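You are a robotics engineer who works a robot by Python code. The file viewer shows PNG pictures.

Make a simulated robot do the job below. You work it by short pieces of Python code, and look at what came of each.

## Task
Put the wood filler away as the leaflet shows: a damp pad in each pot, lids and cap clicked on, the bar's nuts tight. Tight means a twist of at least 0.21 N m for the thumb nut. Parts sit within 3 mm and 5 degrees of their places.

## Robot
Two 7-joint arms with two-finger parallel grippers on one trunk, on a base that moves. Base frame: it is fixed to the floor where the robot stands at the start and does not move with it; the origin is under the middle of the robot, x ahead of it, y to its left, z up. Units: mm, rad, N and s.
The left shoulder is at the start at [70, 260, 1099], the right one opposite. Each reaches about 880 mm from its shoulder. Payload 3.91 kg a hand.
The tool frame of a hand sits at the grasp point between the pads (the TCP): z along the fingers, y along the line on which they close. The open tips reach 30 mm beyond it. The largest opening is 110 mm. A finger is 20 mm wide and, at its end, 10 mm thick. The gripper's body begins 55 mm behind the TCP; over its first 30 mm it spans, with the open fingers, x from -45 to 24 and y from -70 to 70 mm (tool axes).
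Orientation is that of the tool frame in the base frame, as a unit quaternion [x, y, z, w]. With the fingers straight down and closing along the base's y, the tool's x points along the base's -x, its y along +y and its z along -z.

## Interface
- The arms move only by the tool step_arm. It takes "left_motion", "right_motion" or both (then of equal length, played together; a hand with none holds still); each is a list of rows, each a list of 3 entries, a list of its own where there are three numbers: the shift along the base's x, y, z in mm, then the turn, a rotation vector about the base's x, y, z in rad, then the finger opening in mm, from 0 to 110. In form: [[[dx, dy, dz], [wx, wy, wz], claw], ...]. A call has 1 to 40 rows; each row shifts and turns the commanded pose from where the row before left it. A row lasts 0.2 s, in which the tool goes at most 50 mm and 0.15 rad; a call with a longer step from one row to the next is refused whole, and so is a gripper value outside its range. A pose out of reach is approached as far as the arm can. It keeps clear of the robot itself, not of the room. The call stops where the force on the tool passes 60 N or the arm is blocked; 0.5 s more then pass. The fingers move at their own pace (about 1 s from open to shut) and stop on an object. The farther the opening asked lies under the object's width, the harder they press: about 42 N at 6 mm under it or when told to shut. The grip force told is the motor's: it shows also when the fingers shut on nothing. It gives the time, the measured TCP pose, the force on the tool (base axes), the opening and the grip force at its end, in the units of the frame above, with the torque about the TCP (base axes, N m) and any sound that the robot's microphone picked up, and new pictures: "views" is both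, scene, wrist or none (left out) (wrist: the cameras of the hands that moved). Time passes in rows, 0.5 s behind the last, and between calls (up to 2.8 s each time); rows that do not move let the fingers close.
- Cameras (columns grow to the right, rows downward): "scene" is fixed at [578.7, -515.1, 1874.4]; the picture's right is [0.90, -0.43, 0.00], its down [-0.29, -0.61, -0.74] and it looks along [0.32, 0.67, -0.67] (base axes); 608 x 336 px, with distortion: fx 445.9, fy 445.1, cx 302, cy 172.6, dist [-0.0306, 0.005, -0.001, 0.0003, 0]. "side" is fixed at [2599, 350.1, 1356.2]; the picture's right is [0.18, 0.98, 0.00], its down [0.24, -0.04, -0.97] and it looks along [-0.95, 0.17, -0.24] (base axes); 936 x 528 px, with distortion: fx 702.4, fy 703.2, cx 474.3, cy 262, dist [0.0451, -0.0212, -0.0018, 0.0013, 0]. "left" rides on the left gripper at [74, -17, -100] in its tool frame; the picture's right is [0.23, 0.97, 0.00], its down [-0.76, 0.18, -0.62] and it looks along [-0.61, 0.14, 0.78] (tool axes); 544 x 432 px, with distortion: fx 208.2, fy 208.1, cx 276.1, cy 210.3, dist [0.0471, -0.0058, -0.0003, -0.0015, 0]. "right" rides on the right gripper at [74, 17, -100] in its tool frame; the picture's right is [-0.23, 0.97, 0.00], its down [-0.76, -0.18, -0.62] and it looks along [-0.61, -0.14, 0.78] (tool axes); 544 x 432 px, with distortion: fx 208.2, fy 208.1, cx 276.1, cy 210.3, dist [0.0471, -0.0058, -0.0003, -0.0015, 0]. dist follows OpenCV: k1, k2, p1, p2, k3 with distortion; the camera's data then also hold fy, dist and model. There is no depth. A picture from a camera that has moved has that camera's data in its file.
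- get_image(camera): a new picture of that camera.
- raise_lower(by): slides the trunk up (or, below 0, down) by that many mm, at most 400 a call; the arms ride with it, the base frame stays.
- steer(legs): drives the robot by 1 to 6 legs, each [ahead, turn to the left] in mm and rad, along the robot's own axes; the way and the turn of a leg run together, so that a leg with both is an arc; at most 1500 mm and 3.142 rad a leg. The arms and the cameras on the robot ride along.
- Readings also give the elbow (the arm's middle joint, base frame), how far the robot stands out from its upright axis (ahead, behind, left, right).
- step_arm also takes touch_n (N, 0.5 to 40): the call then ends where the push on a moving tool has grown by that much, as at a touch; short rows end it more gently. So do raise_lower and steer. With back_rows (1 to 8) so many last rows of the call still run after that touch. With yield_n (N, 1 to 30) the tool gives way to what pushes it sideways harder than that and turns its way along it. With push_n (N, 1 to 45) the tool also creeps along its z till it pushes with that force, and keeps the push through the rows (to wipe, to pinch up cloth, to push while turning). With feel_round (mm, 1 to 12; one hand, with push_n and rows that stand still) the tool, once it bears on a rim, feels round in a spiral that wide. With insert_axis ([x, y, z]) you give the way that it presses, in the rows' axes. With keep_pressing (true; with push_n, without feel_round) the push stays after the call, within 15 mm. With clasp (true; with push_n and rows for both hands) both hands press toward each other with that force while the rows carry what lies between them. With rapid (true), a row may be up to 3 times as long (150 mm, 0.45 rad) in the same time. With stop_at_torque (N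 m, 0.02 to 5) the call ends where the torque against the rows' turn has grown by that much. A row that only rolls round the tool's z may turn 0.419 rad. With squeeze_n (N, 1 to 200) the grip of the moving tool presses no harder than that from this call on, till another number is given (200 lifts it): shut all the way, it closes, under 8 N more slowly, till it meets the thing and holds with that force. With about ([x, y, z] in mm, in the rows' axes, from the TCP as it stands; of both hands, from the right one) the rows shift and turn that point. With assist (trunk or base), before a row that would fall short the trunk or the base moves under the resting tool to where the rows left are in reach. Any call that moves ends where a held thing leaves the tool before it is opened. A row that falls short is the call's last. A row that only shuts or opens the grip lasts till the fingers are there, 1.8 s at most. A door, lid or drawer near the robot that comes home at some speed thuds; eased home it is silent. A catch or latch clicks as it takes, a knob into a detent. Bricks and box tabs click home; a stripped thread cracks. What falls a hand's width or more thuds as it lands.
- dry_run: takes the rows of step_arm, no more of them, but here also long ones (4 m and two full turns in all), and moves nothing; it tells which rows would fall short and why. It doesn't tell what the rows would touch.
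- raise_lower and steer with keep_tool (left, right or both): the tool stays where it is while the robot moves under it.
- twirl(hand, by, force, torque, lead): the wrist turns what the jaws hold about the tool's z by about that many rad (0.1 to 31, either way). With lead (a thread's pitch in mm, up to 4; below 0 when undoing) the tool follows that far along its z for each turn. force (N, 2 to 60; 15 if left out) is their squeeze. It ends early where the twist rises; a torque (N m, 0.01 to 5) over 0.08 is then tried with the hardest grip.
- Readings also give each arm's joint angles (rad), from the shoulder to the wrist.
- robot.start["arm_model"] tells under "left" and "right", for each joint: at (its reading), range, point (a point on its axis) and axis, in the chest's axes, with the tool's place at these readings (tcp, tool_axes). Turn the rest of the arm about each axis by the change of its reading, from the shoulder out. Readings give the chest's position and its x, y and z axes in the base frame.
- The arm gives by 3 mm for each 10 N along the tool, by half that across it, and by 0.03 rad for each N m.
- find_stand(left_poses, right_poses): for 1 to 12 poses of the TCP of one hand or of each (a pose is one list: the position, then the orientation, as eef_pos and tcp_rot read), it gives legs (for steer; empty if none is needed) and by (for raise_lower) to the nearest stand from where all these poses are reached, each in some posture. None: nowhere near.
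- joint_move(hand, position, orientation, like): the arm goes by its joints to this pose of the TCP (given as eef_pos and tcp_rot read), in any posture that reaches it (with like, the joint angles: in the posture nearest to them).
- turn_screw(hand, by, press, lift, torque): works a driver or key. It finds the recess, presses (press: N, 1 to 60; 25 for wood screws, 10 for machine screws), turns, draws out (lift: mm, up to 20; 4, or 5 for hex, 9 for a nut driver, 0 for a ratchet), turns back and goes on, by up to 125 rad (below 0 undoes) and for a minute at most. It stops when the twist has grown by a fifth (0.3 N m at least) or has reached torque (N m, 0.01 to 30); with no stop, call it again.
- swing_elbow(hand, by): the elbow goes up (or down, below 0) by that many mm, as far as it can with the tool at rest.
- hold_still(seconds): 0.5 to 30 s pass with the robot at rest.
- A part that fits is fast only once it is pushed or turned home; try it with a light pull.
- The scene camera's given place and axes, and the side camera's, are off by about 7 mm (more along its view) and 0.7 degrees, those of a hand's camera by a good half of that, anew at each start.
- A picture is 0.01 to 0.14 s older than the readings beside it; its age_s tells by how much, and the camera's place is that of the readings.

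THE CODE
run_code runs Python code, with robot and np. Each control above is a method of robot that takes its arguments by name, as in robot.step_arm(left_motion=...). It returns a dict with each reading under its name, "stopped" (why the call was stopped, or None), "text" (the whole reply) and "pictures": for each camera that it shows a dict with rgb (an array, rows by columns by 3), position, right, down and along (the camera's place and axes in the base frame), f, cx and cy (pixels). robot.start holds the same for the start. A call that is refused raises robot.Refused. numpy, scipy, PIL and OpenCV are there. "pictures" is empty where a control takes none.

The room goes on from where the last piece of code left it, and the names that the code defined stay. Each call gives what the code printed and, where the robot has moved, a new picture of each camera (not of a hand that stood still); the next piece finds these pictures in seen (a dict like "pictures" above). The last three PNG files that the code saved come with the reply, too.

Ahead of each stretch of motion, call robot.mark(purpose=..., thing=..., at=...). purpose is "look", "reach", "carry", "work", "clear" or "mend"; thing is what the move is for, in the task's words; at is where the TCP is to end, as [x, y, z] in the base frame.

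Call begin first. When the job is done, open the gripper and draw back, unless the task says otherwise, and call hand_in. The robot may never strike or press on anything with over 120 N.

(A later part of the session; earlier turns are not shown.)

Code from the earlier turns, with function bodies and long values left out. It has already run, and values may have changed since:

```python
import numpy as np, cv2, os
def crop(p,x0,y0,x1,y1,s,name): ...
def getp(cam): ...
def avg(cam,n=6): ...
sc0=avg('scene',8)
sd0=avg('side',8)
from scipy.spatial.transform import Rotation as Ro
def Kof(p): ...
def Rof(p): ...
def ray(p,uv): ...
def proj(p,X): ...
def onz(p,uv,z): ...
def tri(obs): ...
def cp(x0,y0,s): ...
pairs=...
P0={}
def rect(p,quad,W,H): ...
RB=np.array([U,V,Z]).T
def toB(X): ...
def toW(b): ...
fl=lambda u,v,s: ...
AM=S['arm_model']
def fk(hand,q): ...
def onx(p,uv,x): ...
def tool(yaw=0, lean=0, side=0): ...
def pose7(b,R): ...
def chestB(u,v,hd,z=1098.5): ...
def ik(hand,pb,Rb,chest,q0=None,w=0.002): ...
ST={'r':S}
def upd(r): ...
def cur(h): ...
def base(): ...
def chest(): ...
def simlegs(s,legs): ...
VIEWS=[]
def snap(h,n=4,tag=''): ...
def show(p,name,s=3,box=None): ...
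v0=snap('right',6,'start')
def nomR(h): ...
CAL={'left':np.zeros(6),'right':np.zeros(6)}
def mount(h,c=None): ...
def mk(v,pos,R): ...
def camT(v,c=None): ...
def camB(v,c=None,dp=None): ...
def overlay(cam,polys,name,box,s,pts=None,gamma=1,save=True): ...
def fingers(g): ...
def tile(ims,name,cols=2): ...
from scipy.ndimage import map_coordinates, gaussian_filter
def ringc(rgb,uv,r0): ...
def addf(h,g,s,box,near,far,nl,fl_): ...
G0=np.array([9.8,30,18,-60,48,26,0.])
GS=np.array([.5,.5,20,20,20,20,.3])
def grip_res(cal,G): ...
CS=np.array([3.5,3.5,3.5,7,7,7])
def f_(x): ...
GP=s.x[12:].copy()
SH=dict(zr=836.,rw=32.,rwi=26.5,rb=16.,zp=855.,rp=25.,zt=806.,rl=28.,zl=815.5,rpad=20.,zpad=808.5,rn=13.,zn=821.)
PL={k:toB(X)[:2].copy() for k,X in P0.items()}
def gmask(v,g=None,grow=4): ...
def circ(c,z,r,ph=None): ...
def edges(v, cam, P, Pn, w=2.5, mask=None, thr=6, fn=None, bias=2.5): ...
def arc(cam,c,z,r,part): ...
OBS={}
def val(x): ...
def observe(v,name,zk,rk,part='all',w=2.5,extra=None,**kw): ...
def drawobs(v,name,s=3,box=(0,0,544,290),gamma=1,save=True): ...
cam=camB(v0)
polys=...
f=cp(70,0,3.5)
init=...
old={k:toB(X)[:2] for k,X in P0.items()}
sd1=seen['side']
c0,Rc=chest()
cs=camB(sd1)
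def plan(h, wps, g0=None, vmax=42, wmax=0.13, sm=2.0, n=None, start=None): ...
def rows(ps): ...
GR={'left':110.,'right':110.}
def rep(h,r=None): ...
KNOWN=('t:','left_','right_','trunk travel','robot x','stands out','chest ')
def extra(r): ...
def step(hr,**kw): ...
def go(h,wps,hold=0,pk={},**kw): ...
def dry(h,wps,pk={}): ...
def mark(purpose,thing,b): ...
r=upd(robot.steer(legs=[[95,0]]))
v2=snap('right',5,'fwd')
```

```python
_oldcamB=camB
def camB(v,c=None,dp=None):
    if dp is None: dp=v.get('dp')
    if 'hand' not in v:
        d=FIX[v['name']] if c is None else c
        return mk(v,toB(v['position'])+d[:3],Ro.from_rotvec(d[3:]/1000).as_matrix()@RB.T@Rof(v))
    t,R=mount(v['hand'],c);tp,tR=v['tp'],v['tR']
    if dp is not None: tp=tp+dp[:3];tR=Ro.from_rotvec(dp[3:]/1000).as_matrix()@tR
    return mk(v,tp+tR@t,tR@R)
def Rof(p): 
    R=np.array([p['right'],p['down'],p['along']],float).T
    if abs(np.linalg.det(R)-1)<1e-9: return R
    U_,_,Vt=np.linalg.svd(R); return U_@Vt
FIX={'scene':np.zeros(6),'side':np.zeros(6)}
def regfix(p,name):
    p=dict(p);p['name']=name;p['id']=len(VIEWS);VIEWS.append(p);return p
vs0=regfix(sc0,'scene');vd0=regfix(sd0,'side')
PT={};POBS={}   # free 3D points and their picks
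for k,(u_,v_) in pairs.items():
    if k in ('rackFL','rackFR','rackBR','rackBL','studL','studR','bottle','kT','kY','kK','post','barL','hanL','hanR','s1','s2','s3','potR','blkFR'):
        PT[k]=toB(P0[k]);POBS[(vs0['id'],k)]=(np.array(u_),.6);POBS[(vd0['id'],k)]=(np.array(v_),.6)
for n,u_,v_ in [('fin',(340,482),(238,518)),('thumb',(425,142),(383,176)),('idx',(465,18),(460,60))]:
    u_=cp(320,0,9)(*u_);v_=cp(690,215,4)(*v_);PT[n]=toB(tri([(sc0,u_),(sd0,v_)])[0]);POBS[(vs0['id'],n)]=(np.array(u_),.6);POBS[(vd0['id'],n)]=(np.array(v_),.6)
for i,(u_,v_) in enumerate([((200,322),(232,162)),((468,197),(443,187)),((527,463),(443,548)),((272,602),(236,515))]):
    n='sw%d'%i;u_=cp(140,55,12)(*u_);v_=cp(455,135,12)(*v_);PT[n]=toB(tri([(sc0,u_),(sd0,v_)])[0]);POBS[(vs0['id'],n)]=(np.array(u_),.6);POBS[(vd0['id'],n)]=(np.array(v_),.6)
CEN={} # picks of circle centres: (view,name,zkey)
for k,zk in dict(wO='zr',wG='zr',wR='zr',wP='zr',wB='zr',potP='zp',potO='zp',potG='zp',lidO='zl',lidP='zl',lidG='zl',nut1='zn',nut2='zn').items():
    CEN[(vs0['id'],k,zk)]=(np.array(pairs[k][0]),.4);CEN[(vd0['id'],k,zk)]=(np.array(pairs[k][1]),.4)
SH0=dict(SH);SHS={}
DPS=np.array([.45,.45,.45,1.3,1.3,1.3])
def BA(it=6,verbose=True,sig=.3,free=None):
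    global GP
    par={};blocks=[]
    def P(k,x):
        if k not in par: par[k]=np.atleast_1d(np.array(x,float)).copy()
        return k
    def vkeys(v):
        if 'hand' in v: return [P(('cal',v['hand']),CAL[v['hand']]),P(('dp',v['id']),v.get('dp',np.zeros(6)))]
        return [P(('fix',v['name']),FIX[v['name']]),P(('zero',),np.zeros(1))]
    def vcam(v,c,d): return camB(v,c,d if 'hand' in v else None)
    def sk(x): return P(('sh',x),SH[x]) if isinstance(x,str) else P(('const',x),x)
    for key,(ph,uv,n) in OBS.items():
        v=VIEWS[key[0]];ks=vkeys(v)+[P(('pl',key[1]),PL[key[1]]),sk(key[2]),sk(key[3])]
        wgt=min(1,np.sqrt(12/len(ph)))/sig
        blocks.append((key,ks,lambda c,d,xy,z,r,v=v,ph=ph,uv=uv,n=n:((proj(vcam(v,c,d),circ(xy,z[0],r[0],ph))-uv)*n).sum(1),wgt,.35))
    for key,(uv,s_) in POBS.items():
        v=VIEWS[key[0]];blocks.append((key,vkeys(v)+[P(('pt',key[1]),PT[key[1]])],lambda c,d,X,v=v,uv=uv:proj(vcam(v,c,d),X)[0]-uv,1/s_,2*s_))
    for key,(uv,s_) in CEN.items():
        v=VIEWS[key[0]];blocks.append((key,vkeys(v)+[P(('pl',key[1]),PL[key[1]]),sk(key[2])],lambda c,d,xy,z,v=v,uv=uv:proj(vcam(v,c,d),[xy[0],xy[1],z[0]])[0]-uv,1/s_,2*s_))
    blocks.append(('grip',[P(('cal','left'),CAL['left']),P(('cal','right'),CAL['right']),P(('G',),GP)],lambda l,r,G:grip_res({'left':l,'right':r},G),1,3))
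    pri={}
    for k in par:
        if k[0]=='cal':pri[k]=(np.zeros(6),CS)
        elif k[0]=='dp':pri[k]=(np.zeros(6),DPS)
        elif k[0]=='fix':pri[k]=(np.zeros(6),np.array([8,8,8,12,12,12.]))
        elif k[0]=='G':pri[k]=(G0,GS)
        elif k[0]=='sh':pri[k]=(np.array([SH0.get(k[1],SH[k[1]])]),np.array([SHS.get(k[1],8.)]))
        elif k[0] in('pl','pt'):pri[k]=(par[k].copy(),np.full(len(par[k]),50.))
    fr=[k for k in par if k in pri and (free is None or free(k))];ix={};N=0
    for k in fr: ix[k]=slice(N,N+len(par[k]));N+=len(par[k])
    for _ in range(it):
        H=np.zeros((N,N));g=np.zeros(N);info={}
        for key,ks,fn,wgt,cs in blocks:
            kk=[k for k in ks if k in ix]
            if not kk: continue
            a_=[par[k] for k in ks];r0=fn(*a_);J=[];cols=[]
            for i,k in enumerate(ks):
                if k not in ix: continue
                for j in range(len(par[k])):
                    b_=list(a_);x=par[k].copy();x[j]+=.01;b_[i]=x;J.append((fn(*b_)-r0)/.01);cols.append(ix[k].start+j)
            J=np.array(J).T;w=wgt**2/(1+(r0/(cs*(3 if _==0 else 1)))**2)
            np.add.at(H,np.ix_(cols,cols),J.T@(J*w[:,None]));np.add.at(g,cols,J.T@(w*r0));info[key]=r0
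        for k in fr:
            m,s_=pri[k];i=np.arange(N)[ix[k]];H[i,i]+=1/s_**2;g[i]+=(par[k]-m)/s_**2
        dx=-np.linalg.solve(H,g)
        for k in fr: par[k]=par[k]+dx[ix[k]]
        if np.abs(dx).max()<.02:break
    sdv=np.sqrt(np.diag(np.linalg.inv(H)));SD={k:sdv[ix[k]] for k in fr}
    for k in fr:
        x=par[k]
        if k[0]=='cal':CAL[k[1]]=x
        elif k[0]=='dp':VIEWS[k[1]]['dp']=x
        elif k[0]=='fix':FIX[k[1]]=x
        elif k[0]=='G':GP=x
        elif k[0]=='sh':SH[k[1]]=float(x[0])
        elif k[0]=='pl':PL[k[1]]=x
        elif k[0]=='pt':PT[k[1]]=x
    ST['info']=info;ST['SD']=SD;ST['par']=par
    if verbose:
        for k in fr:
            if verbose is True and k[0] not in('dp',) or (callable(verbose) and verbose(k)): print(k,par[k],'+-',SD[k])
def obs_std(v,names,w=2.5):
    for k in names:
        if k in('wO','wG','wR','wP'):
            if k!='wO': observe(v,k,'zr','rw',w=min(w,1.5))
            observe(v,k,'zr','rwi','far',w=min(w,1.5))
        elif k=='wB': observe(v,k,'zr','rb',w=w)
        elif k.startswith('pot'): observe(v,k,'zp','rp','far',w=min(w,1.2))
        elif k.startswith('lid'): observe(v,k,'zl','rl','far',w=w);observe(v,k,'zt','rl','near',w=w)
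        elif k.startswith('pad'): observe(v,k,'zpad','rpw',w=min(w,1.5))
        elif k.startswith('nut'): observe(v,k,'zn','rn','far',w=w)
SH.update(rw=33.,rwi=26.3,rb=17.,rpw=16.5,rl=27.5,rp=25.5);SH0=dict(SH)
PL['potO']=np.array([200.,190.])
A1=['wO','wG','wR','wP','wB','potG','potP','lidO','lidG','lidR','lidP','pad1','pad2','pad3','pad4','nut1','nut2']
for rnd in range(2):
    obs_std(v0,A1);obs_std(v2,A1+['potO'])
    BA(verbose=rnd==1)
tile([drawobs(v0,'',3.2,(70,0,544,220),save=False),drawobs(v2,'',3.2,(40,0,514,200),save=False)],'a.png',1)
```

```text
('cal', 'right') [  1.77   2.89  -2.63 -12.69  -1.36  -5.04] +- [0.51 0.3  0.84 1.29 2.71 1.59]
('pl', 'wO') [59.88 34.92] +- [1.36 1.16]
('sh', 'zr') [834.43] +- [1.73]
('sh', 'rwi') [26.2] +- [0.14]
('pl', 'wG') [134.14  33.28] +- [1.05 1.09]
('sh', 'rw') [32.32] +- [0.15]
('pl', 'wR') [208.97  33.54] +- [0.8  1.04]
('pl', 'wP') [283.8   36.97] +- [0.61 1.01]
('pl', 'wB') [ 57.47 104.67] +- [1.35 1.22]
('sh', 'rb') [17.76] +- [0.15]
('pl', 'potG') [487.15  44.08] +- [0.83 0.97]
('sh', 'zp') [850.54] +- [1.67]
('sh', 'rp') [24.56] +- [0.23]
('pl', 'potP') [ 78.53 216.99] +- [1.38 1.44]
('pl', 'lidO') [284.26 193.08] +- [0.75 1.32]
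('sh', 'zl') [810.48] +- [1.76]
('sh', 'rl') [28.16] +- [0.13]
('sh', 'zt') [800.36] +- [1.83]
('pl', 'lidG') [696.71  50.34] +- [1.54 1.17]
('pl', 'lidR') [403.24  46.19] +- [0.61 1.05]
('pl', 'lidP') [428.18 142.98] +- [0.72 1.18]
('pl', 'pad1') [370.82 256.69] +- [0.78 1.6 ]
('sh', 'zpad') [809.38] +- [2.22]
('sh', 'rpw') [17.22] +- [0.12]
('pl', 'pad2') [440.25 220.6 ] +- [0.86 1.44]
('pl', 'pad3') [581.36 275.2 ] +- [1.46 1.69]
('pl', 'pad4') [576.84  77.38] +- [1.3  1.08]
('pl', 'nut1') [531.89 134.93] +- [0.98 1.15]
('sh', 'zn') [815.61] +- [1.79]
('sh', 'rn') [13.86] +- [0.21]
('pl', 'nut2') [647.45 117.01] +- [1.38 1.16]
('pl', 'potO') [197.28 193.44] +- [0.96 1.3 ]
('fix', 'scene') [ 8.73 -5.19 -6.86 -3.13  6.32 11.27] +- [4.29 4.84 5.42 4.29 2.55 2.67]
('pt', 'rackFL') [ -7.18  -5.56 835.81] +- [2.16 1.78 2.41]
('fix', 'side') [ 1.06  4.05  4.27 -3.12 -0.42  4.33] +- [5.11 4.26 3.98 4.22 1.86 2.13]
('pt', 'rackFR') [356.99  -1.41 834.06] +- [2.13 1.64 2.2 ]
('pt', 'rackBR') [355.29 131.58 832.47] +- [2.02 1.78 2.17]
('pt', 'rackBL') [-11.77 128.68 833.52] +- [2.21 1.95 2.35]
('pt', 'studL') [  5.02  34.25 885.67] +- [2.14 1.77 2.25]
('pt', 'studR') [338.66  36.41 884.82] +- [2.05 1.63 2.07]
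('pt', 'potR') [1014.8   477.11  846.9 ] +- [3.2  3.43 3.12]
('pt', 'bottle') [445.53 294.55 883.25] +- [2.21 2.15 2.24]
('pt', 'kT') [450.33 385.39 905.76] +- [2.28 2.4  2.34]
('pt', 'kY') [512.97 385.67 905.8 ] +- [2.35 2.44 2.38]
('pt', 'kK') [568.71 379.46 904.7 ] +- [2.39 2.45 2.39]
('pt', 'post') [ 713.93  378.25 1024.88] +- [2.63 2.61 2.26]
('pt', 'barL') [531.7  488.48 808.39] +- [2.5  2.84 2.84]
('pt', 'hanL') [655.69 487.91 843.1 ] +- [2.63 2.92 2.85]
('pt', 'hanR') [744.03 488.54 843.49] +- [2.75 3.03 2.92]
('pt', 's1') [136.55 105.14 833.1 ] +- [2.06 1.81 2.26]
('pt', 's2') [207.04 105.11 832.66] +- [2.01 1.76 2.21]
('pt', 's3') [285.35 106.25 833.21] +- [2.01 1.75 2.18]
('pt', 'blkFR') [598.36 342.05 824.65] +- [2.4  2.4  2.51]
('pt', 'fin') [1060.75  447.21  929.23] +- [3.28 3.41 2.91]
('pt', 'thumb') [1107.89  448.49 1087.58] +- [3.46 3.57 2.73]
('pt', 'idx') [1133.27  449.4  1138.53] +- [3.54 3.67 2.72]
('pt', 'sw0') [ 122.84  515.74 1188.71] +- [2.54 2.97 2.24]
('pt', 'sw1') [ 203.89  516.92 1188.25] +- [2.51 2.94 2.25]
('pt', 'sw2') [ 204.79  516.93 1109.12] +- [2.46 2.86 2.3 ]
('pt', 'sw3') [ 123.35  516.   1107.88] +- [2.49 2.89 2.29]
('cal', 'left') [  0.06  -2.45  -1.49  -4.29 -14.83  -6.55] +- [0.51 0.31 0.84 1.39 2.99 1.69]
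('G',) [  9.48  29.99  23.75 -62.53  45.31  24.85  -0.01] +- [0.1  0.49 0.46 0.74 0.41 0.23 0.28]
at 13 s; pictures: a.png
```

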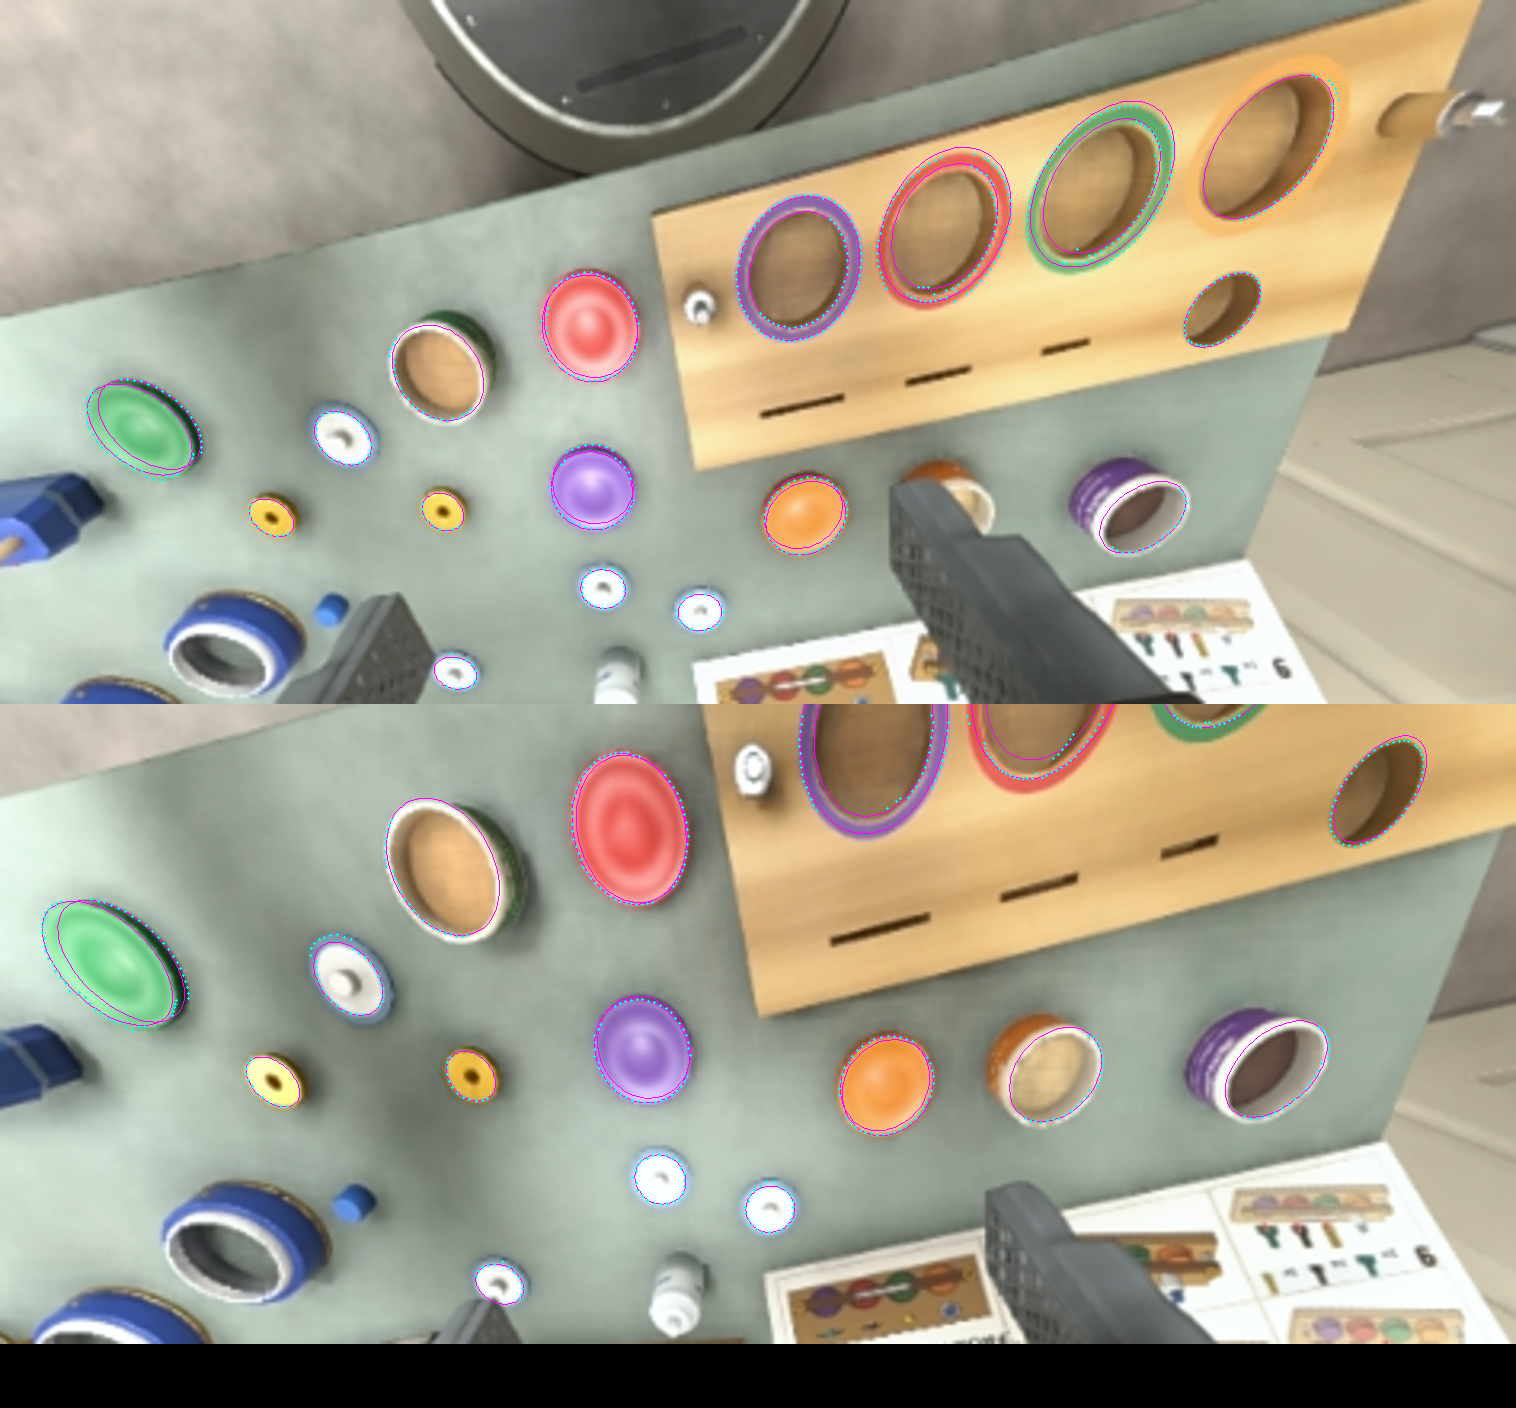

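```python
def edges2(v,cam,P,Pn,Pc,w=2.5,mask=None,thr=5,dirv=None,bias=2.5,pol=0):
    uv=proj(cam,P);t=proj(cam,Pn)-uv;t/=np.linalg.norm(t,axis=1)[:,None]+1e-12;n=np.stack([t[:,1],-t[:,0]],1)
    n*=np.sign(((uv-proj(cam,Pc))*n).sum(1))[:,None]
    if '_f' not in v: v['_f']=gaussian_filter(v['rgb'].astype(np.float32),(.5,.5,0))
    F=v['_f'];H,W=F.shape[:2];ss=np.arange(-w-.5,w+.51,.125);I=[];Uv=[];N=[]
    ok=(uv[:,0]>3)&(uv[:,0]<W-4)&(uv[:,1]>3)&(uv[:,1]<H-4)
    if mask is not None: ok&=mask[np.clip(np.round(uv[:,1]).astype(int),0,H-1),np.clip(np.round(uv[:,0]).astype(int),0,W-1)]==0
    if ok.sum()<3: return np.zeros(0,int),np.zeros((0,2)),np.zeros((0,2))
    Q=uv[:,None,:]+ss[None,:,None]*n[:,None,:]
    prof=np.stack([map_coordinates(F[...,c],[Q[...,1],Q[...,0]],order=3,mode='nearest') for c in range(3)],-1)
    d=prof[:,8:]-prof[:,:-8];sm=ss[4:-4]
    if dirv is None: gm=np.linalg.norm(d,axis=2)
    else:
        dv=np.array(dirv,float);dv/=np.linalg.norm(dv);gm=d@dv
    for i in np.where(ok)[0]:
        g_=gm[i];pk=[k for k in range(1,len(g_)-1) if g_[k]>=g_[k-1] and g_[k]>g_[k+1] and g_[k]>thr]
        if not pk:continue
        k=max(pk,key=lambda k:g_[k]*np.exp(-.5*(sm[k]/bias)**2))
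        o=sm[k]+.125*.5*(g_[k-1]-g_[k+1])/(g_[k-1]-2*g_[k]+g_[k+1]-1e-9)
        I.append(i);Uv.append(uv[i]+o*n[i]);N.append(n[i])
    return np.array(I,int),np.array(Uv).reshape(-1,2),np.array(N).reshape(-1,2)
def observe(v,name,zk,rk,part='all',w=2.5,extra=None,**kw):
    cam=camB(v);c=PL[name];z,r=val(zk),val(rk)
    key=(v['id'],name,zk,rk,part);OBS.pop(key,None)
    if (((circ(c,z,r)-cam['position'])@cam['along'])<20).any():return
    cc=(np.array([c[0],c[1],z])-cam['position'])@Rof(cam)
    if np.hypot(cc[0],cc[1])/cc[2]>2:return
    ph=arc(cam,c,z,r,part)
    if len(ph)<3:return
    m=gmask(v) if 'hand' in v else np.zeros(v['rgb'].shape[:2],np.uint8)
    if extra is not None: m=m|extra
    if 'xm' in v: m=m|v['xm']
    I,uv,n=edges2(v,cam,circ(c,z,r,ph),circ(c,z,r,ph+.01),[c[0],c[1],z],w,m,**kw)
    if len(I)>=6: OBS[key]=(ph[I],uv,n)
RING={'wP':(1,.9,-.5),'wR':(0,1,.25),'wG':(1,.2,0),'wO':(0,.6,1)}  # colour step from ring to wood
LID={'lidP':(0,1,-.5),'lidR':(-.7,1,.9),'lidG':(1,-.2,.6),'lidO':(-1,0,1)}
def obs_std(v,names,w=2.5):
    for k in names:
        if k in RING:
            if k!='wO': observe(v,k,'zr','rw',w=w,dirv=RING[k])
            observe(v,k,'zr','rwi','far',w=w,dirv=(1,.8,.5))
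        elif k=='wB': observe(v,k,'zr','rb',w=w,dirv=(1,.8,.5))
        elif k.startswith('pot'): observe(v,k,'zp','rp','far',w=w,dirv=(-1,-1,-1))
        elif k.startswith('lid'): observe(v,k,'zl','rl','far',w=w,dirv=LID[k]);observe(v,k,'zt','rl','near',w=w,dirv=np.array(LID[k])+.5)
        elif k.startswith('pad'): observe(v,k,'zpad','rpw',w=w,dirv=(-1,-.6,-.3))
        elif k.startswith('nut'): observe(v,k,'zn','rn','far',w=w,dirv=(-.7,-.3,1))
OBS.clear()
SH.update(zr=831.,zt=801.,zl=811.,zp=850.,zpad=805.,zn=816.,rw=33.5,rwi=26.3,rp=25.5)
cam=camB(v0);f=cp(70,0,3.5)
for k,(uv,z) in init.items(): PL[k]=onz(cam,f(*uv),z-5)[:2]
for rnd in range(3):
    obs_std(v0,A1,3 if rnd==0 else 2);obs_std(v2,A1+['potO'],3 if rnd==0 else 2)
    BA(verbose=(lambda k:k[0]!='pt') if rnd==2 else False)
tile([drawobs(v0,'',3.2,(70,0,544,220),save=False),drawobs(v2,'',3.2,(40,0,514,200),save=False)],'a.png',1)
for k in ('potR','fin','post','sw0','hanL','hanR','thumb'):print(k,PT[k])
```

```text
('cal', 'right') [  0.97   3.07  -3.26 -11.64   5.65  -4.39] +- [0.5  0.29 0.84 1.26 2.53 1.56]
('dp', 0) [-0.19  0.24 -0.04  0.58 -0.39 -0.37] +- [0.35 0.38 0.34 1.07 0.93 0.93]
('pl', 'wO') [59.18 33.92] +- [1.31 1.12]
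('sh', 'zr') [831.64] +- [1.7]
('sh', 'rwi') [26.25] +- [0.12]
('pl', 'wG') [134.36  34.42] +- [1.01 1.04]
('sh', 'rw') [33.12] +- [0.13]
('pl', 'wR') [209.14  35.01] +- [0.76 0.99]
('pl', 'wP') [283.95  35.56] +- [0.59 0.96]
('pl', 'wB') [ 56.87 103.48] +- [1.31 1.16]
('sh', 'rb') [17.82] +- [0.11]
('pl', 'potG') [489.3   43.69] +- [0.79 0.92]
('sh', 'zp') [849.55] +- [1.66]
('sh', 'rp') [25.97] +- [0.17]
('pl', 'potP') [ 78.06 217.15] +- [1.35 1.39]
('pl', 'lidO') [285.77 188.89] +- [0.72 1.24]
('sh', 'zl') [809.24] +- [1.75]
('sh', 'rl') [30.51] +- [0.13]
('sh', 'zt') [802.88] +- [1.8]
('pl', 'lidG') [698.24  49.41] +- [1.52 1.11]
('pl', 'lidR') [403.28  44.05] +- [0.6  0.98]
('pl', 'lidP') [428.07 141.37] +- [0.69 1.11]
('pl', 'pad1') [371.48 254.94] +- [0.76 1.54]
('sh', 'zpad') [806.74] +- [2.15]
('sh', 'rpw') [17.14] +- [0.12]
('pl', 'pad2') [441.32 218.9 ] +- [0.84 1.38]
('pl', 'pad3') [583.05 273.67] +- [1.42 1.63]
('pl', 'pad4') [579.    75.78] +- [1.26 1.04]
('pl', 'nut1') [532.81 132.66] +- [0.97 1.09]
('sh', 'zn') [814.77] +- [1.78]
('sh', 'rn') [14.17] +- [0.22]
('pl', 'nut2') [649.85 114.76] +- [1.37 1.12]
('dp', 2) [ 0.17 -0.23  0.14 -1.07  0.08  0.13] +- [0.35 0.39 0.34 1.09 0.94 0.93]
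('pl', 'potO') [197.92 193.13] +- [0.91 1.24]
('fix', 'scene') [ 3.07 -4.49 -7.93 -4.01  3.79  8.42] +- [4.2  4.77 5.36 4.23 2.49 2.62]
('fix', 'side') [ 0.58  1.85  1.55  0.04 -1.43  4.41] +- [5.06 4.17 3.86 4.07 1.76 2.1 ]
('cal', 'left') [-0.68 -2.59 -2.06 -4.79 -8.91 -7.08] +- [0.5  0.3  0.84 1.39 2.87 1.68]
('G',) [  9.47  29.98  23.04 -62.65  45.51  24.96   0.01] +- [0.1  0.49 0.44 0.73 0.41 0.23 0.28]
potR [1016.35  474.09  847.85]
fin [1062.14  444.01  930.  ]
post [ 714.72  376.13 1024.51]
sw0 [ 121.98  514.35 1187.88]
hanL [656.94 485.92 843.21]
hanR [745.42 486.31 843.83]
thumb [1108.88  445.07 1088.06]
at 13 s; pictures: a.png
```

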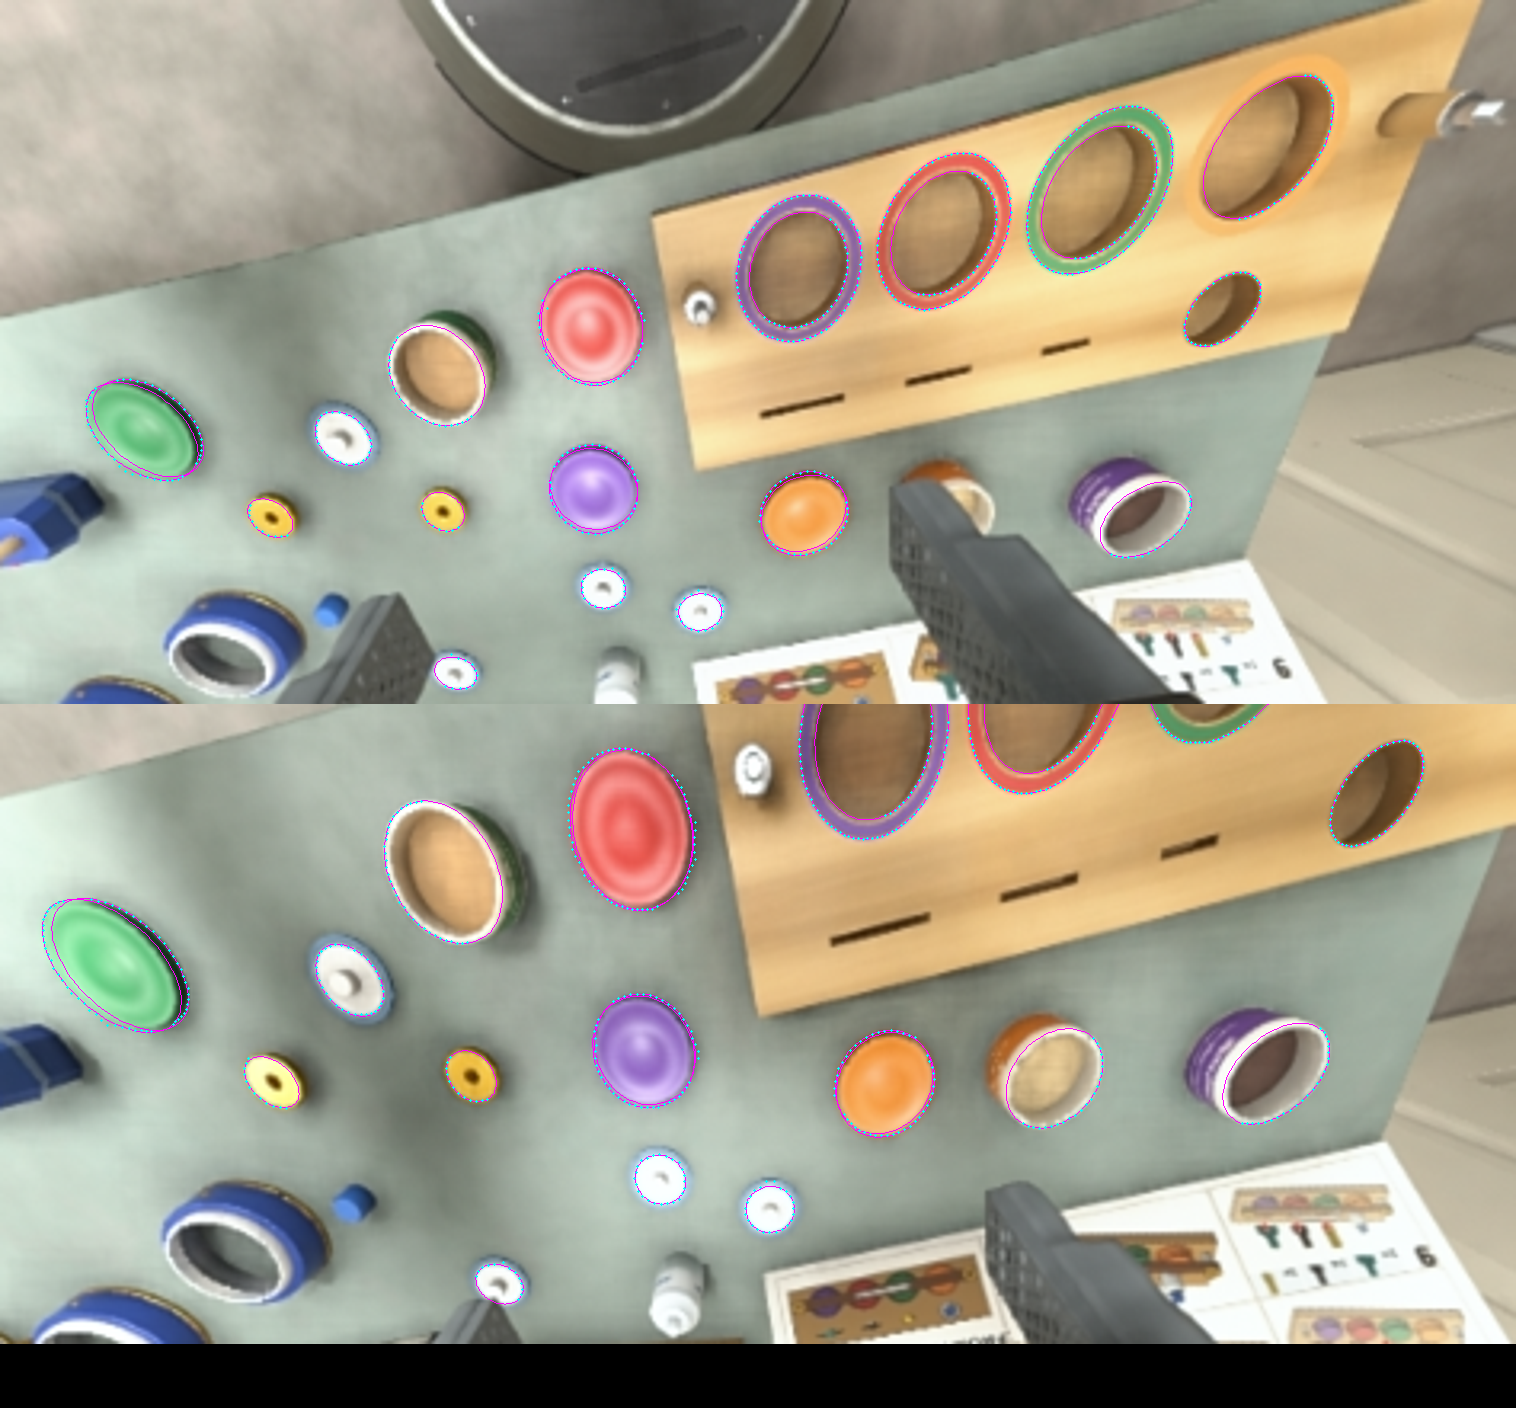

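```python
def boxd(P,lo,hi):
    return np.linalg.norm(np.maximum(np.maximum(np.array(lo)-P,P-np.array(hi)),0),axis=1)
def cyld(P,c,r,z1):
    return np.hypot(np.maximum(np.linalg.norm(P[:,:2]-c,axis=1)-r,0),np.maximum(P[:,2]-z1,0))
def leafd(P):
    # board leaning from v=293,z=800 to v=445,z=1062 ; u -55..368
    a_=np.array([293,802.]);d=np.array([152,260.]);L=np.linalg.norm(d);d/=L
    t=np.clip((P[:,1:]-a_)@d,0,L);e=np.linalg.norm(P[:,1:]-a_-t[:,None]*d,axis=1)
    return np.hypot(e,np.maximum(np.maximum(-55-P[:,0],P[:,0]-368),0))
OBST={'wall':lambda P:521-P[:,1],'post':lambda P:boxd(P,[703,364,800],[727,388,1026]),'fin':lambda P:boxd(P,[1060,440,800],[1100,448,932]),
 'gaunt':lambda P:np.minimum(cyld(P,[1168,445],58,1030),boxd(P,[1098,425,1020],[1215,465,1165])),'hand':lambda P:boxd(P,[745,60,800],[845,95,935]),
 'rings':lambda P:np.min([cyld(P,c,r,846) for c,r in (([866,417],42),([877,267],50),([734,205],46),([1030,263],60))],0),'leaf':leafd,
 'knives':lambda P:boxd(P,[425,370,800],[585,395,908]),'bottle':lambda P:cyld(P,[445,294],18,885),'table':lambda P:P[:,2]-800}
def gpts(g):
    L=[]
    for s in (1,-1):
        L+=[[x,s*(g/2+t),z] for x in(-10,10) for t in(0,10) for z in(30,20,10)]+[[x,s*(g/2+t),z] for x in(-10,10) for t in(0,16) for z in(9,-10,-30,-50)]+[[x,s*(g/2+16),z] for x in(-20,20) for z in(-42,-65)]
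    L+=[[x,y,z] for x in(-24,0,24) for y in np.linspace(-58,58,7) for z in(-55,-80,-102)]+[[-45,y,z] for y in(-17,17) for z in(-55,-80,-102)]
    L+=[[x,y,z] for x in(58,78,98) for y in(-40,-20,0,20,40) for z in(-90,-110,-130)]+[[35*np.cos(a_),35*np.sin(a_),z] for a_ in np.arange(8)*np.pi/4 for z in(-115,-135,-160)]
    return np.array(L,float)
def check(h,ps,arm=True,skip=()):
    best={};q=np.array(ST['r'][h+'_joint angles']);ch=chest();me=0
    for i,(p,R,g) in enumerate(ps):
        parts=[('hand',p+gpts(g)@R.T,0)]
        if arm and (i%2==0 or i==len(ps)-1):
            q,e,er,pts=ik(h,p,R,ch,q);me=max(me,e)
            parts+=[('upper',np.linspace(pts[1],pts[3],8),58),('fore',np.linspace(pts[3],pts[4],8),48),('wrist',np.linspace(pts[4],pts[5],3),52)]
        for pn,Pp,rad in parts:
            for k,fn in OBST.items():
                if k in skip: continue
                d=fn(Pp).min()-rad
                if d<best.get(k,(1e9,))[0]: best[k]=(round(float(d)),pn,i)
    print({k:v for k,v in best.items() if v[0]<70},'ikerr',round(me,1),'q',q)
    if arm: print('elbow',pts[3],'j5',pts[4],'j6',pts[5],'reach',np.linalg.norm(pts[5]-pts[1]))
Rp=tool(-40,35);zp=Rp[:,2];hp=np.r_[zp[:2]/np.linalg.norm(zp[:2]),0]
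def potgrasp(c): return np.r_[c[:2],SH['zp']-13]+5*hp-30*zp
Gp=potgrasp(PT['potR']);pre=Gp-105*zp
w1=[([790,190,1090],tool(-22,18),85),(pre,Rp,66)]
ps=plan('right',w1+[(Gp,Rp,66)]);check('right',ps);dry('right',w1+[(Gp,Rp,66)]);print(Gp,pre)
```

```text
{'wall': (9, 'hand', 23), 'post': (41, 'wrist', 23), 'fin': (5, 'hand', 23), 'gaunt': (53, 'hand', 23), 'rings': (33, 'hand', 23), 'table': (31, 'hand', 23)} ikerr 50.4 q [ 1.94  0.81 -2.57  1.34 -0.95 -0.42 -3.  ]
elbow [ 842.88  166.05 1174.58] j5 [ 814.91  366.08 1056.03] j6 [841.6  380.15 984.58] reach 559.010789834707
23 rows; right hand would fall short: row 9, 10, 11, 12, 13, 14, 15, 16, 17, 18, 19, 20, 21, 22 (row 9: joint 5, 7 at its end (1 is at the shoulder); short by 31.0 mm and 0.035 rad; another posture of the arm reaches the last pose; with assist the robot looks for a place from which the rows are in reach)
[1008.51  464.74  861.12] [969.79 418.61 947.13]
at 13 s; pictures: scene, side
```

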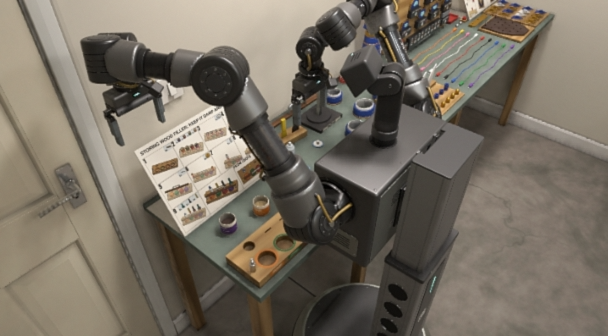

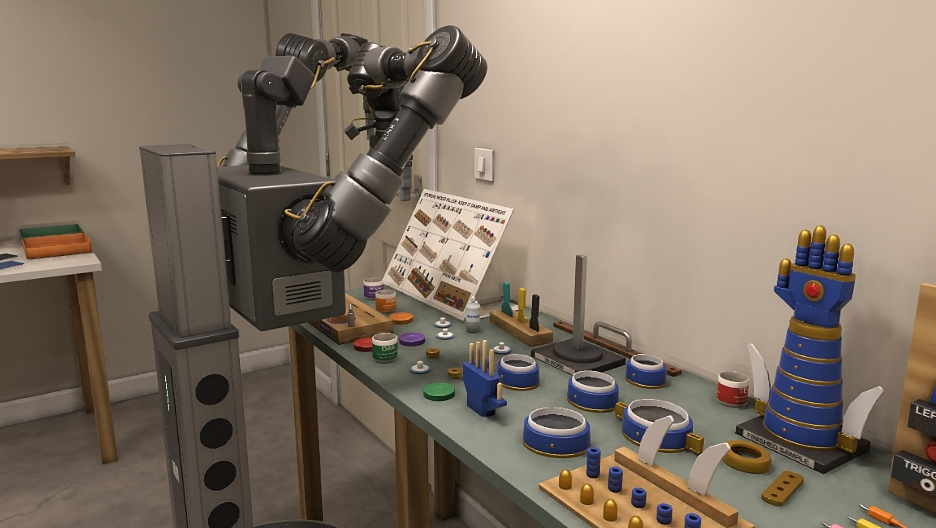

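```python
rng=np.random.default_rng(0)
def sols(h,p,R,ch=None,n=14):
    ch=chest() if ch is None else ch;rg=np.array(AM[h]['range']);out=[]
    for i in range(n):
        q0=rg[:,0]+(rg[:,1]-rg[:,0])*rng.random(7);q0[0]=rng.uniform(1,2.6);q0[2]=rng.uniform(.5,2.5)*(1 if h=='left' else -1);q0[3]=1.2
        q,e,er,pts=ik(h,p,R,ch,q0,w=.0005)
        if e<1 and er<.5: out.append((q,pts))
    return out
for yaw,lean in ((-40,35),(-55,35),(-55,45),(-65,45)):
    R=tool(yaw,lean);z=R[:,2];hh=np.r_[z[:2]/np.linalg.norm(z[:2]),0];G=np.r_[PT['potR'][:2],837]+5*hh-30*z
    print(yaw,lean);check('right',[(G,R,64)],arm=False) if False else None
    P=G+gpts(64)@R.T;print({k:round(float(fn(P).min())) for k,fn in OBST.items() if fn(P).min()<50})
    for q,pts in sorted(sols('right',G,R),key=lambda s:s[1][3][2]): print('   ',q,pts[3].round())
```

```text
-40 35
{'wall': 10, 'fin': 6, 'rings': 33, 'table': 31}
    [ 0.77  0.52  0.4   1.2  -0.01 -1.49  0.1 ] [780. 146. 889.]
    [ 0.87  0.79  0.12  0.99 -1.09 -1.22  1.29] [853. 124. 953.]
    [ 1.24  1.04 -0.95  0.96 -1.15 -0.62  1.91] [ 896.  111. 1048.]
    [ 1.31  1.06 -1.1   0.97 -1.13 -0.55  1.96] [ 897.  111. 1058.]
    [ 1.46  1.07 -1.42  1.   -1.07 -0.42  2.09] [ 899.  112. 1082.]
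    [ 1.72  1.05 -1.94  1.05 -0.94 -0.23  2.28] [ 895.  117. 1119.]
    [ 1.89  0.99 -2.34  1.09 -0.8  -0.09  2.46] [ 885.  126. 1150.]
    [ 1.97  0.94 -2.57  1.12 -0.7  -0.02  2.58] [ 875.  133. 1168.]
    [ 1.97  0.94 -2.57  1.12 -0.7  -0.02  2.58] [ 875.  133. 1168.]
-55 35
{'wall': 5, 'fin': 9, 'rings': 33, 'table': 31}
    [ 0.78  0.61  0.18  1.15 -0.06 -1.52  0.56] [801. 140. 902.]
    [ 0.92  0.49  0.14  1.    0.92 -1.4  -0.39] [760. 183. 921.]
    [ 1.09  0.89 -0.45  0.87 -1.19 -1.07  1.89] [ 866.  137. 1009.]
    [ 1.36  0.97 -1.13  0.86 -1.2  -0.69  2.21] [ 876.  140. 1063.]
    [ 1.49  0.97 -1.43  0.88 -1.17 -0.54  2.33] [ 875.  142. 1084.]
    [ 1.57  0.97 -1.63  0.9  -1.14 -0.44  2.41] [ 874.  144. 1098.]
    [ 1.63  0.96 -1.76  0.92 -1.11 -0.38  2.47] [ 872.  146. 1107.]
    [ 1.69  0.95 -1.93  0.94 -1.07 -0.3   2.54] [ 870.  149. 1119.]
    [ 1.92  0.83 -2.57  1.03 -0.83 -0.02  2.85] [ 847.  164. 1166.]
    [-1.13  2.57 -0.12  1.13 -0.34  0.21 -2.94] [ 788.  199. 1207.]
-55 45
{'wall': 6, 'fin': 10, 'rings': 7, 'table': 30}
    [ 0.67  0.6   0.08  1.27  0.32 -1.4   0.33] [795. 120. 874.]
    [ 0.66  0.61  0.08  1.28  0.22 -1.4   0.43] [800. 116. 875.]
    [ 0.78  0.46  0.16  1.18  0.87 -1.27 -0.31] [751. 161. 882.]
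    [ 0.81  0.42  0.21  1.16  0.94 -1.23 -0.43] [740. 170. 886.]
    [ 0.83  0.89 -0.27  1.15 -0.95 -1.22  1.75] [870. 105. 957.]
    [ 1.35  1.05 -1.31  1.12 -1.07 -0.77  2.38] [ 894.  116. 1060.]
    [ 1.46  1.05 -1.51  1.12 -1.05 -0.7   2.46] [ 893.  120. 1076.]
    [ 1.5   1.04 -1.59  1.13 -1.04 -0.67  2.49] [ 892.  121. 1083.]
    [ 1.5   1.04 -1.6   1.13 -1.04 -0.67  2.49] [ 892.  122. 1084.]
    [ 1.62  1.02 -1.83  1.14 -1.   -0.58  2.58] [ 889.  127. 1102.]
    [ 1.77  0.98 -2.14  1.16 -0.94 -0.47  2.72] [ 880.  136. 1129.]
    [ 1.93  0.87 -2.57  1.2  -0.8  -0.31  2.93] [ 858.  154. 1166.]
-65 45
{'wall': 4, 'fin': 15, 'rings': 7, 'table': 30}
    [ 0.75  0.64 -0.15  1.18  0.49 -1.45  0.45] [803. 132. 896.]
    [ 0.72  0.69 -0.13  1.21  0.17 -1.48  0.75] [818. 121. 899.]
    [ 0.82  0.54 -0.1   1.08  0.91 -1.35 -0.01] [772. 161. 899.]
    [ 0.72  0.69 -0.12  1.21  0.14 -1.48  0.78] [819. 121. 899.]
    [ 1.14  0.92 -0.8   0.99 -1.14 -1.1   2.27] [ 869.  137. 1017.]
    [ 1.31  0.95 -1.16  0.97 -1.17 -0.93  2.46] [ 871.  143. 1048.]
    [ 1.46  0.95 -1.47  0.98 -1.17 -0.77  2.6 ] [ 869.  149. 1074.]
    [ 1.63  0.91 -1.87  1.   -1.12 -0.58  2.77] [ 861.  158. 1105.]
at 13 s; pictures: none, as the robot has not moved
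```

```python
def fkB(h,q,ch=None):
    c,Rc=chest() if ch is None else ch;p,R,pts=fk(h,q);return Rc@p+c,Rc@R,np.array(pts)@Rc.T+c
mid=np.array([860,290,1060.]);Rm=tool(-35,30)
qm,e,er,pts=ik('right',mid,Rm,chest(),[2.0,1.0,-1.8,1.5,-1,0,2.2]);print(qm,e,er,pts[3])
q0=np.array(ST['r']['right_joint angles'])
best={}
for a_ in np.linspace(0,1,15):
    p,R,pts=fkB('right',q0+(qm-q0)*a_);P=p+gpts(110)@R.T
    print(p.round(),pts[3].round(),{k:round(float(fn(P).min())) for k,fn in OBST.items() if fn(P).min()<120})
# postures at the rack
for yaw,lean in ((60,35),(75,35),(45,35)):
    R=tool(yaw,lean);z=R[:,2];hh=np.r_[z[:2]/np.linalg.norm(z[:2]),0];G=np.r_[PL['wR'],845]+5*hh-30*z
    print(yaw,[(q.round(2).tolist(),pts[3].round().tolist()) for q,pts in sols('right',G,R,chestB(331,-262,91.5),6)])
```

```text
[ 2.83  1.1  -2.53  2.03 -1.47  0.01  2.91] 0.00040858540962110244 7.770186752881534e-05 [ 913.32  -13.31 1270.89]
[ 365.  132. 1150.] [ 623.  129. 1396.] {}
[ 387.  165. 1154.] [ 647.  122. 1398.] {}
[ 413.  196. 1158.] [ 671.  114. 1398.] {}
[ 443.  223. 1161.] [ 695.  105. 1397.] {}
[ 477.  248. 1164.] [ 719.   95. 1394.] {}
[ 514.  269. 1166.] [ 742.   85. 1389.] {}
[ 553.  286. 1166.] [ 765.   74. 1383.] {}
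[ 594.  299. 1163.] [ 787.   63. 1375.] {}
[ 636.  308. 1158.] [ 809.   52. 1365.] {}
[ 677.  314. 1149.] [ 829.   41. 1353.] {'post': 113}
[ 718.  315. 1138.] [ 848.   29. 1340.] {'post': 98}
[ 757.  313. 1123.] [ 867.   18. 1325.] {'post': 80}
[ 795.  308. 1105.] [ 884.    7. 1308.] {'post': 61}
[ 829.  300. 1084.] [ 899.   -3. 1290.] {'post': 61}
[ 860.  290. 1060.] [ 913.  -13. 1271.] {'post': 84}
60 []
75 [([1.93, -0.18, -1.91, 2.34, -0.77, -0.57, 2.66], [485.0, 160.0, 1218.0])]
45 []
at 13 s; pictures: none, as the robot has not moved
```

```python
import time
_M={h:dict(ax=np.array([np.array(a_)/np.linalg.norm(a_) for a_ in AM[h]['axis']]),pt=np.array(AM[h]['point']),at=np.array(AM[h]['at']),rg=np.array(AM[h]['range']),tcp=np.array(AM[h]['tcp']),R=Ro.from_matrix(np.array(AM[h]['tool_axes']).T).as_matrix()) for h in('left','right')}
def skew(a): return np.array([[0,-a[2],a[1]],[a[2],0,-a[0]],[-a[1],a[0],0]])
for h in _M: _M[h]['K']=[skew(a_) for a_ in _M[h]['ax']];_M[h]['K2']=[k@k for k in _M[h]['K']]
def fkv(h,Q):
    m=_M[h];n=len(Q);R=np.tile(np.eye(3),(n,1,1));t=np.zeros((n,3));P=[];Ax=[]
    for i in range(7):
        d=(Q[:,i]-m['at'][i])[:,None,None];Ri=np.eye(3)+np.sin(d)*m['K'][i]+(1-np.cos(d))*m['K2'][i]
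        P.append(R@m['pt'][i]+t);Ax.append(R@m['ax'][i]);t=np.einsum('nij,nj->ni',R,m['pt'][i]-Ri@m['pt'][i])+t;R=R@Ri
    return R@m['tcp']+t,R@m['R'],np.stack(P,1),np.stack(Ax,1)
def ikv(h,pb,Rb,ch,Q=None,n=40,it=60,mg=.03):
    c,Rc=ch;pt=Rc.T@(np.array(pb,float)-c);Rt=Rc.T@Rb;rg=_M[h]['rg'];lo,hi=rg[:,0]+mg,rg[:,1]-mg
    if Q is None:
        Q=lo+(hi-lo)*rng.random((n,7));Q[:,0]=rng.uniform(.3,2.8,n);Q[:,2]=rng.uniform(0,2.5,n)*(1 if h=='left' else -1);Q[:,1]=rng.uniform(-.2,1.3,n);Q[:,3]=1.4
    for k in range(it):
        p,R,P,Ax=fkv(h,Q);e=np.c_[(pt-p)/200,Ro.from_matrix(Rt@R.transpose(0,2,1)).as_rotvec()]
        J=np.concatenate([np.cross(Ax,p[:,None]-P)/200,Ax],2).transpose(0,2,1)
        for _ in range(2):
            dq=np.einsum('nji,nj->ni',J,np.linalg.solve(J@J.transpose(0,2,1)+1e-3*np.eye(6),e[...,None])[...,0])
            blk=((Q<=lo+1e-9)&(dq<0))|((Q>=hi-1e-9)&(dq>0));J=J*(~blk)[:,None,:]
        dq*=np.minimum(1,.35/(np.abs(dq).max(1,keepdims=True)+1e-9));Q=np.clip(Q+dq,lo,hi)
    ok=np.linalg.norm(e,axis=1)<4e-3
    return Q[ok],P[ok]@Rc.T+c
def fmap(h,pts,ch,yaws=range(-150,181,30),lean=0):
    print(h,'yaw',list(yaws))
    for nm,p in pts.items():
        s=''
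        for y in yaws:
            Q,P=ikv(h,p,tool(y,lean),ch,n=24,it=45)
            ok=P[:,3,2]>1020 if len(Q) else []
            Q=Q[ok] if len(Q) else Q
            s+=' %11s'%('-' if len(Q)==0 else '%.1f..%.1f'%(Q[:,6].min(),Q[:,6].max()))
        print('%6s'%nm,s)
t0=time.time()
ch=chestB(331,-262,91.5)
pts=dict(wO=[59,34,865],wG=[134,34,865],wR=[209,35,865],wP=[284,35,865],sR=[339,36,905],potG=[489,44,865],pad1=[371,255,835],lidG=[698,49,832],nut2=[650,115,835],kT=[450,385,915],wB=[57,103,920])
fmap('right',pts,ch,range(-120,151,30))
pts2=dict(sL=[4,34,905],wO=[59,34,865],wP=[284,35,865],potP=[78,217,865],lidO=[286,189,832],nut1=[533,133,835],bot=[445,294,890])
fmap('left',pts2,ch,range(-120,151,30));print(time.time()-t0)
```

```text
right yaw [-120, -90, -60, -30, 0, 30, 60, 90, 120, 150]
    wO            -           -           -           -           -           -           -           -           -           -
    wG            -           -           -           -           -           -           -           -           -           -
    wR   -0.4..-0.3  -0.9..-0.9  -1.4..-1.4  -1.9..-1.9  -2.4..-2.4  -3.0..-3.0    2.8..2.8    2.3..2.3    1.7..1.8    1.2..1.2
    wP   -0.2..-0.2  -0.8..-0.7  -1.3..-1.2  -1.8..-1.7  -2.3..-2.3  -2.8..-2.8    2.9..3.0    2.4..2.5    1.9..1.9    1.3..1.4
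    sR   -0.2..-0.2  -0.7..-0.7  -1.2..-1.2  -1.8..-1.7  -2.3..-2.3  -2.8..-2.8    2.9..3.0    2.4..2.4    1.9..1.9    1.4..1.4
  potG            -           -           -           -           -           -           -           -           -           -
  pad1   -1.1..-0.8  -1.7..-1.3  -2.2..-1.8  -2.6..-2.4  -3.0..-2.9    2.5..2.8    2.0..2.4    1.5..1.7    1.0..1.3    0.4..0.8
  lidG            -           -           -           -           -           -           -           -           -           -
  nut2   -1.2..-1.1  -1.8..-1.7  -2.2..-2.2  -2.9..-2.7    2.9..2.9    2.3..2.5    1.8..2.0    1.3..1.5    0.8..0.9    0.3..0.4
    kT   -1.7..-1.3  -2.3..-1.8  -2.8..-2.3  -3.0..-2.9    2.5..2.7    1.9..2.4    1.4..1.8    0.9..1.1    0.4..0.8   -0.2..0.2
    wB            -           -           -           -           -           -           -           -           -           -
left yaw [-120, -90, -60, -30, 0, 30, 60, 90, 120, 150]
    sL            -           -           -           -           -           -           -           -           -           -
    wO            -           -           -           -           -           -           -           -           -           -
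    wP     1.8..1.8           -    2.9..2.9           -  -2.3..-2.3  -1.9..-1.8           -  -0.8..-0.8  -0.3..-0.2           -
  potP            -    1.3..1.3           -           -           -  -2.8..-2.8           -           -  -1.2..-1.2  -0.8..-0.8
  lidO            -           -    2.2..2.5    2.7..2.7  -3.0..-3.0  -2.5..-2.5           -  -1.5..-1.4  -0.9..-0.9  -0.4..-0.4
  nut1            -           -           -           -           -           -           -           -           -           -
   bot            -           -           -           -           -           -           -           -           -           -
13.046994924545288
at 13 s; pictures: none, as the robot has not moved
```

```python
def rmap(h,ch,z,yaw,us,vs,lean=0,zmin=950):
    print(h,'chest',ch[0],'z',z,'yaw',yaw);print('      '+''.join('%6d'%u for u in us))
    for v in vs[::-1]:
        s=''
        for u in us:
            Q,P=ikv(h,[u,v,z],tool(yaw,lean),ch,n=20,it=35,mg=.02)
            ok=P[:,3,2]>zmin if len(Q) else []
            s+='%6s'%('-' if not np.any(ok) else '%d'%P[ok][:,3,2].max())
        print('%6d'%v+s)
t0=time.time()
for dz in (0,110,220,320):
    rmap('right',chestB(331,-262,91.5,1098.5+dz),860,100,[0,60,135,210,285,400,490,580,700],[35,120,220,300,385])
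print(time.time()-t0)
```

```text
right chest [ 331.  -262.  1098.5] z 860 yaw 100
           0    60   135   210   285   400   490   580   700
   385     -     -     -     -     -  1214  1227  1226  1211
   300     -     -     -     -  1247  1271  1273  1264  1233
   220     -     -     -  1232  1291  1306  1301  1284  1249
   120     -     -     -  1258  1321  1330  1327  1298  1172
    35     -     -     -  1205  1321  1359     -     -     -
right chest [ 331.  -262.  1208.5] z 860 yaw 100
           0    60   135   210   285   400   490   580   700
   385     -     -     -     -  1039  1237  1254  1255  1244
   300     -     -     -     -  1231  1291  1295  1291  1277
   220     -     -     -  1231  1289  1275  1314  1304  1260
   120     -     -     -  1241  1320  1335  1316  1299  1321
    35     -     -     -  1162  1287  1337  1301     -  1308
right chest [ 331.  -262.  1318.5] z 860 yaw 100
           0    60   135   210   285   400   490   580   700
   385     -     -     -     -     -  1228  1261  1269  1258
   300     -     -     -     -  1264  1297  1306  1308  1304
   220     -     -     -  1198  1304  1318  1319  1317  1314
   120     -     -     -  1237  1314  1319  1309  1301  1301
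    35     -     -     -  1194  1279  1301  1278  1269  1284
right chest [ 331.  -262.  1418.5] z 860 yaw 100
           0    60   135   210   285   400   490   580   700
   385     -     -     -     -     -     -  1221  1230  1218
   300     -     -     -     -  1207  1293  1309  1315  1314
   220     -     -     -  1169  1295  1318  1325  1329  1333
   120     -     -     -  1237  1311  1315  1294  1318  1321
    35     -     -     -  1224  1276  1293  1285  1288  1314
10.173311233520508
at 13 s; pictures: none, as the robot has not moved
```

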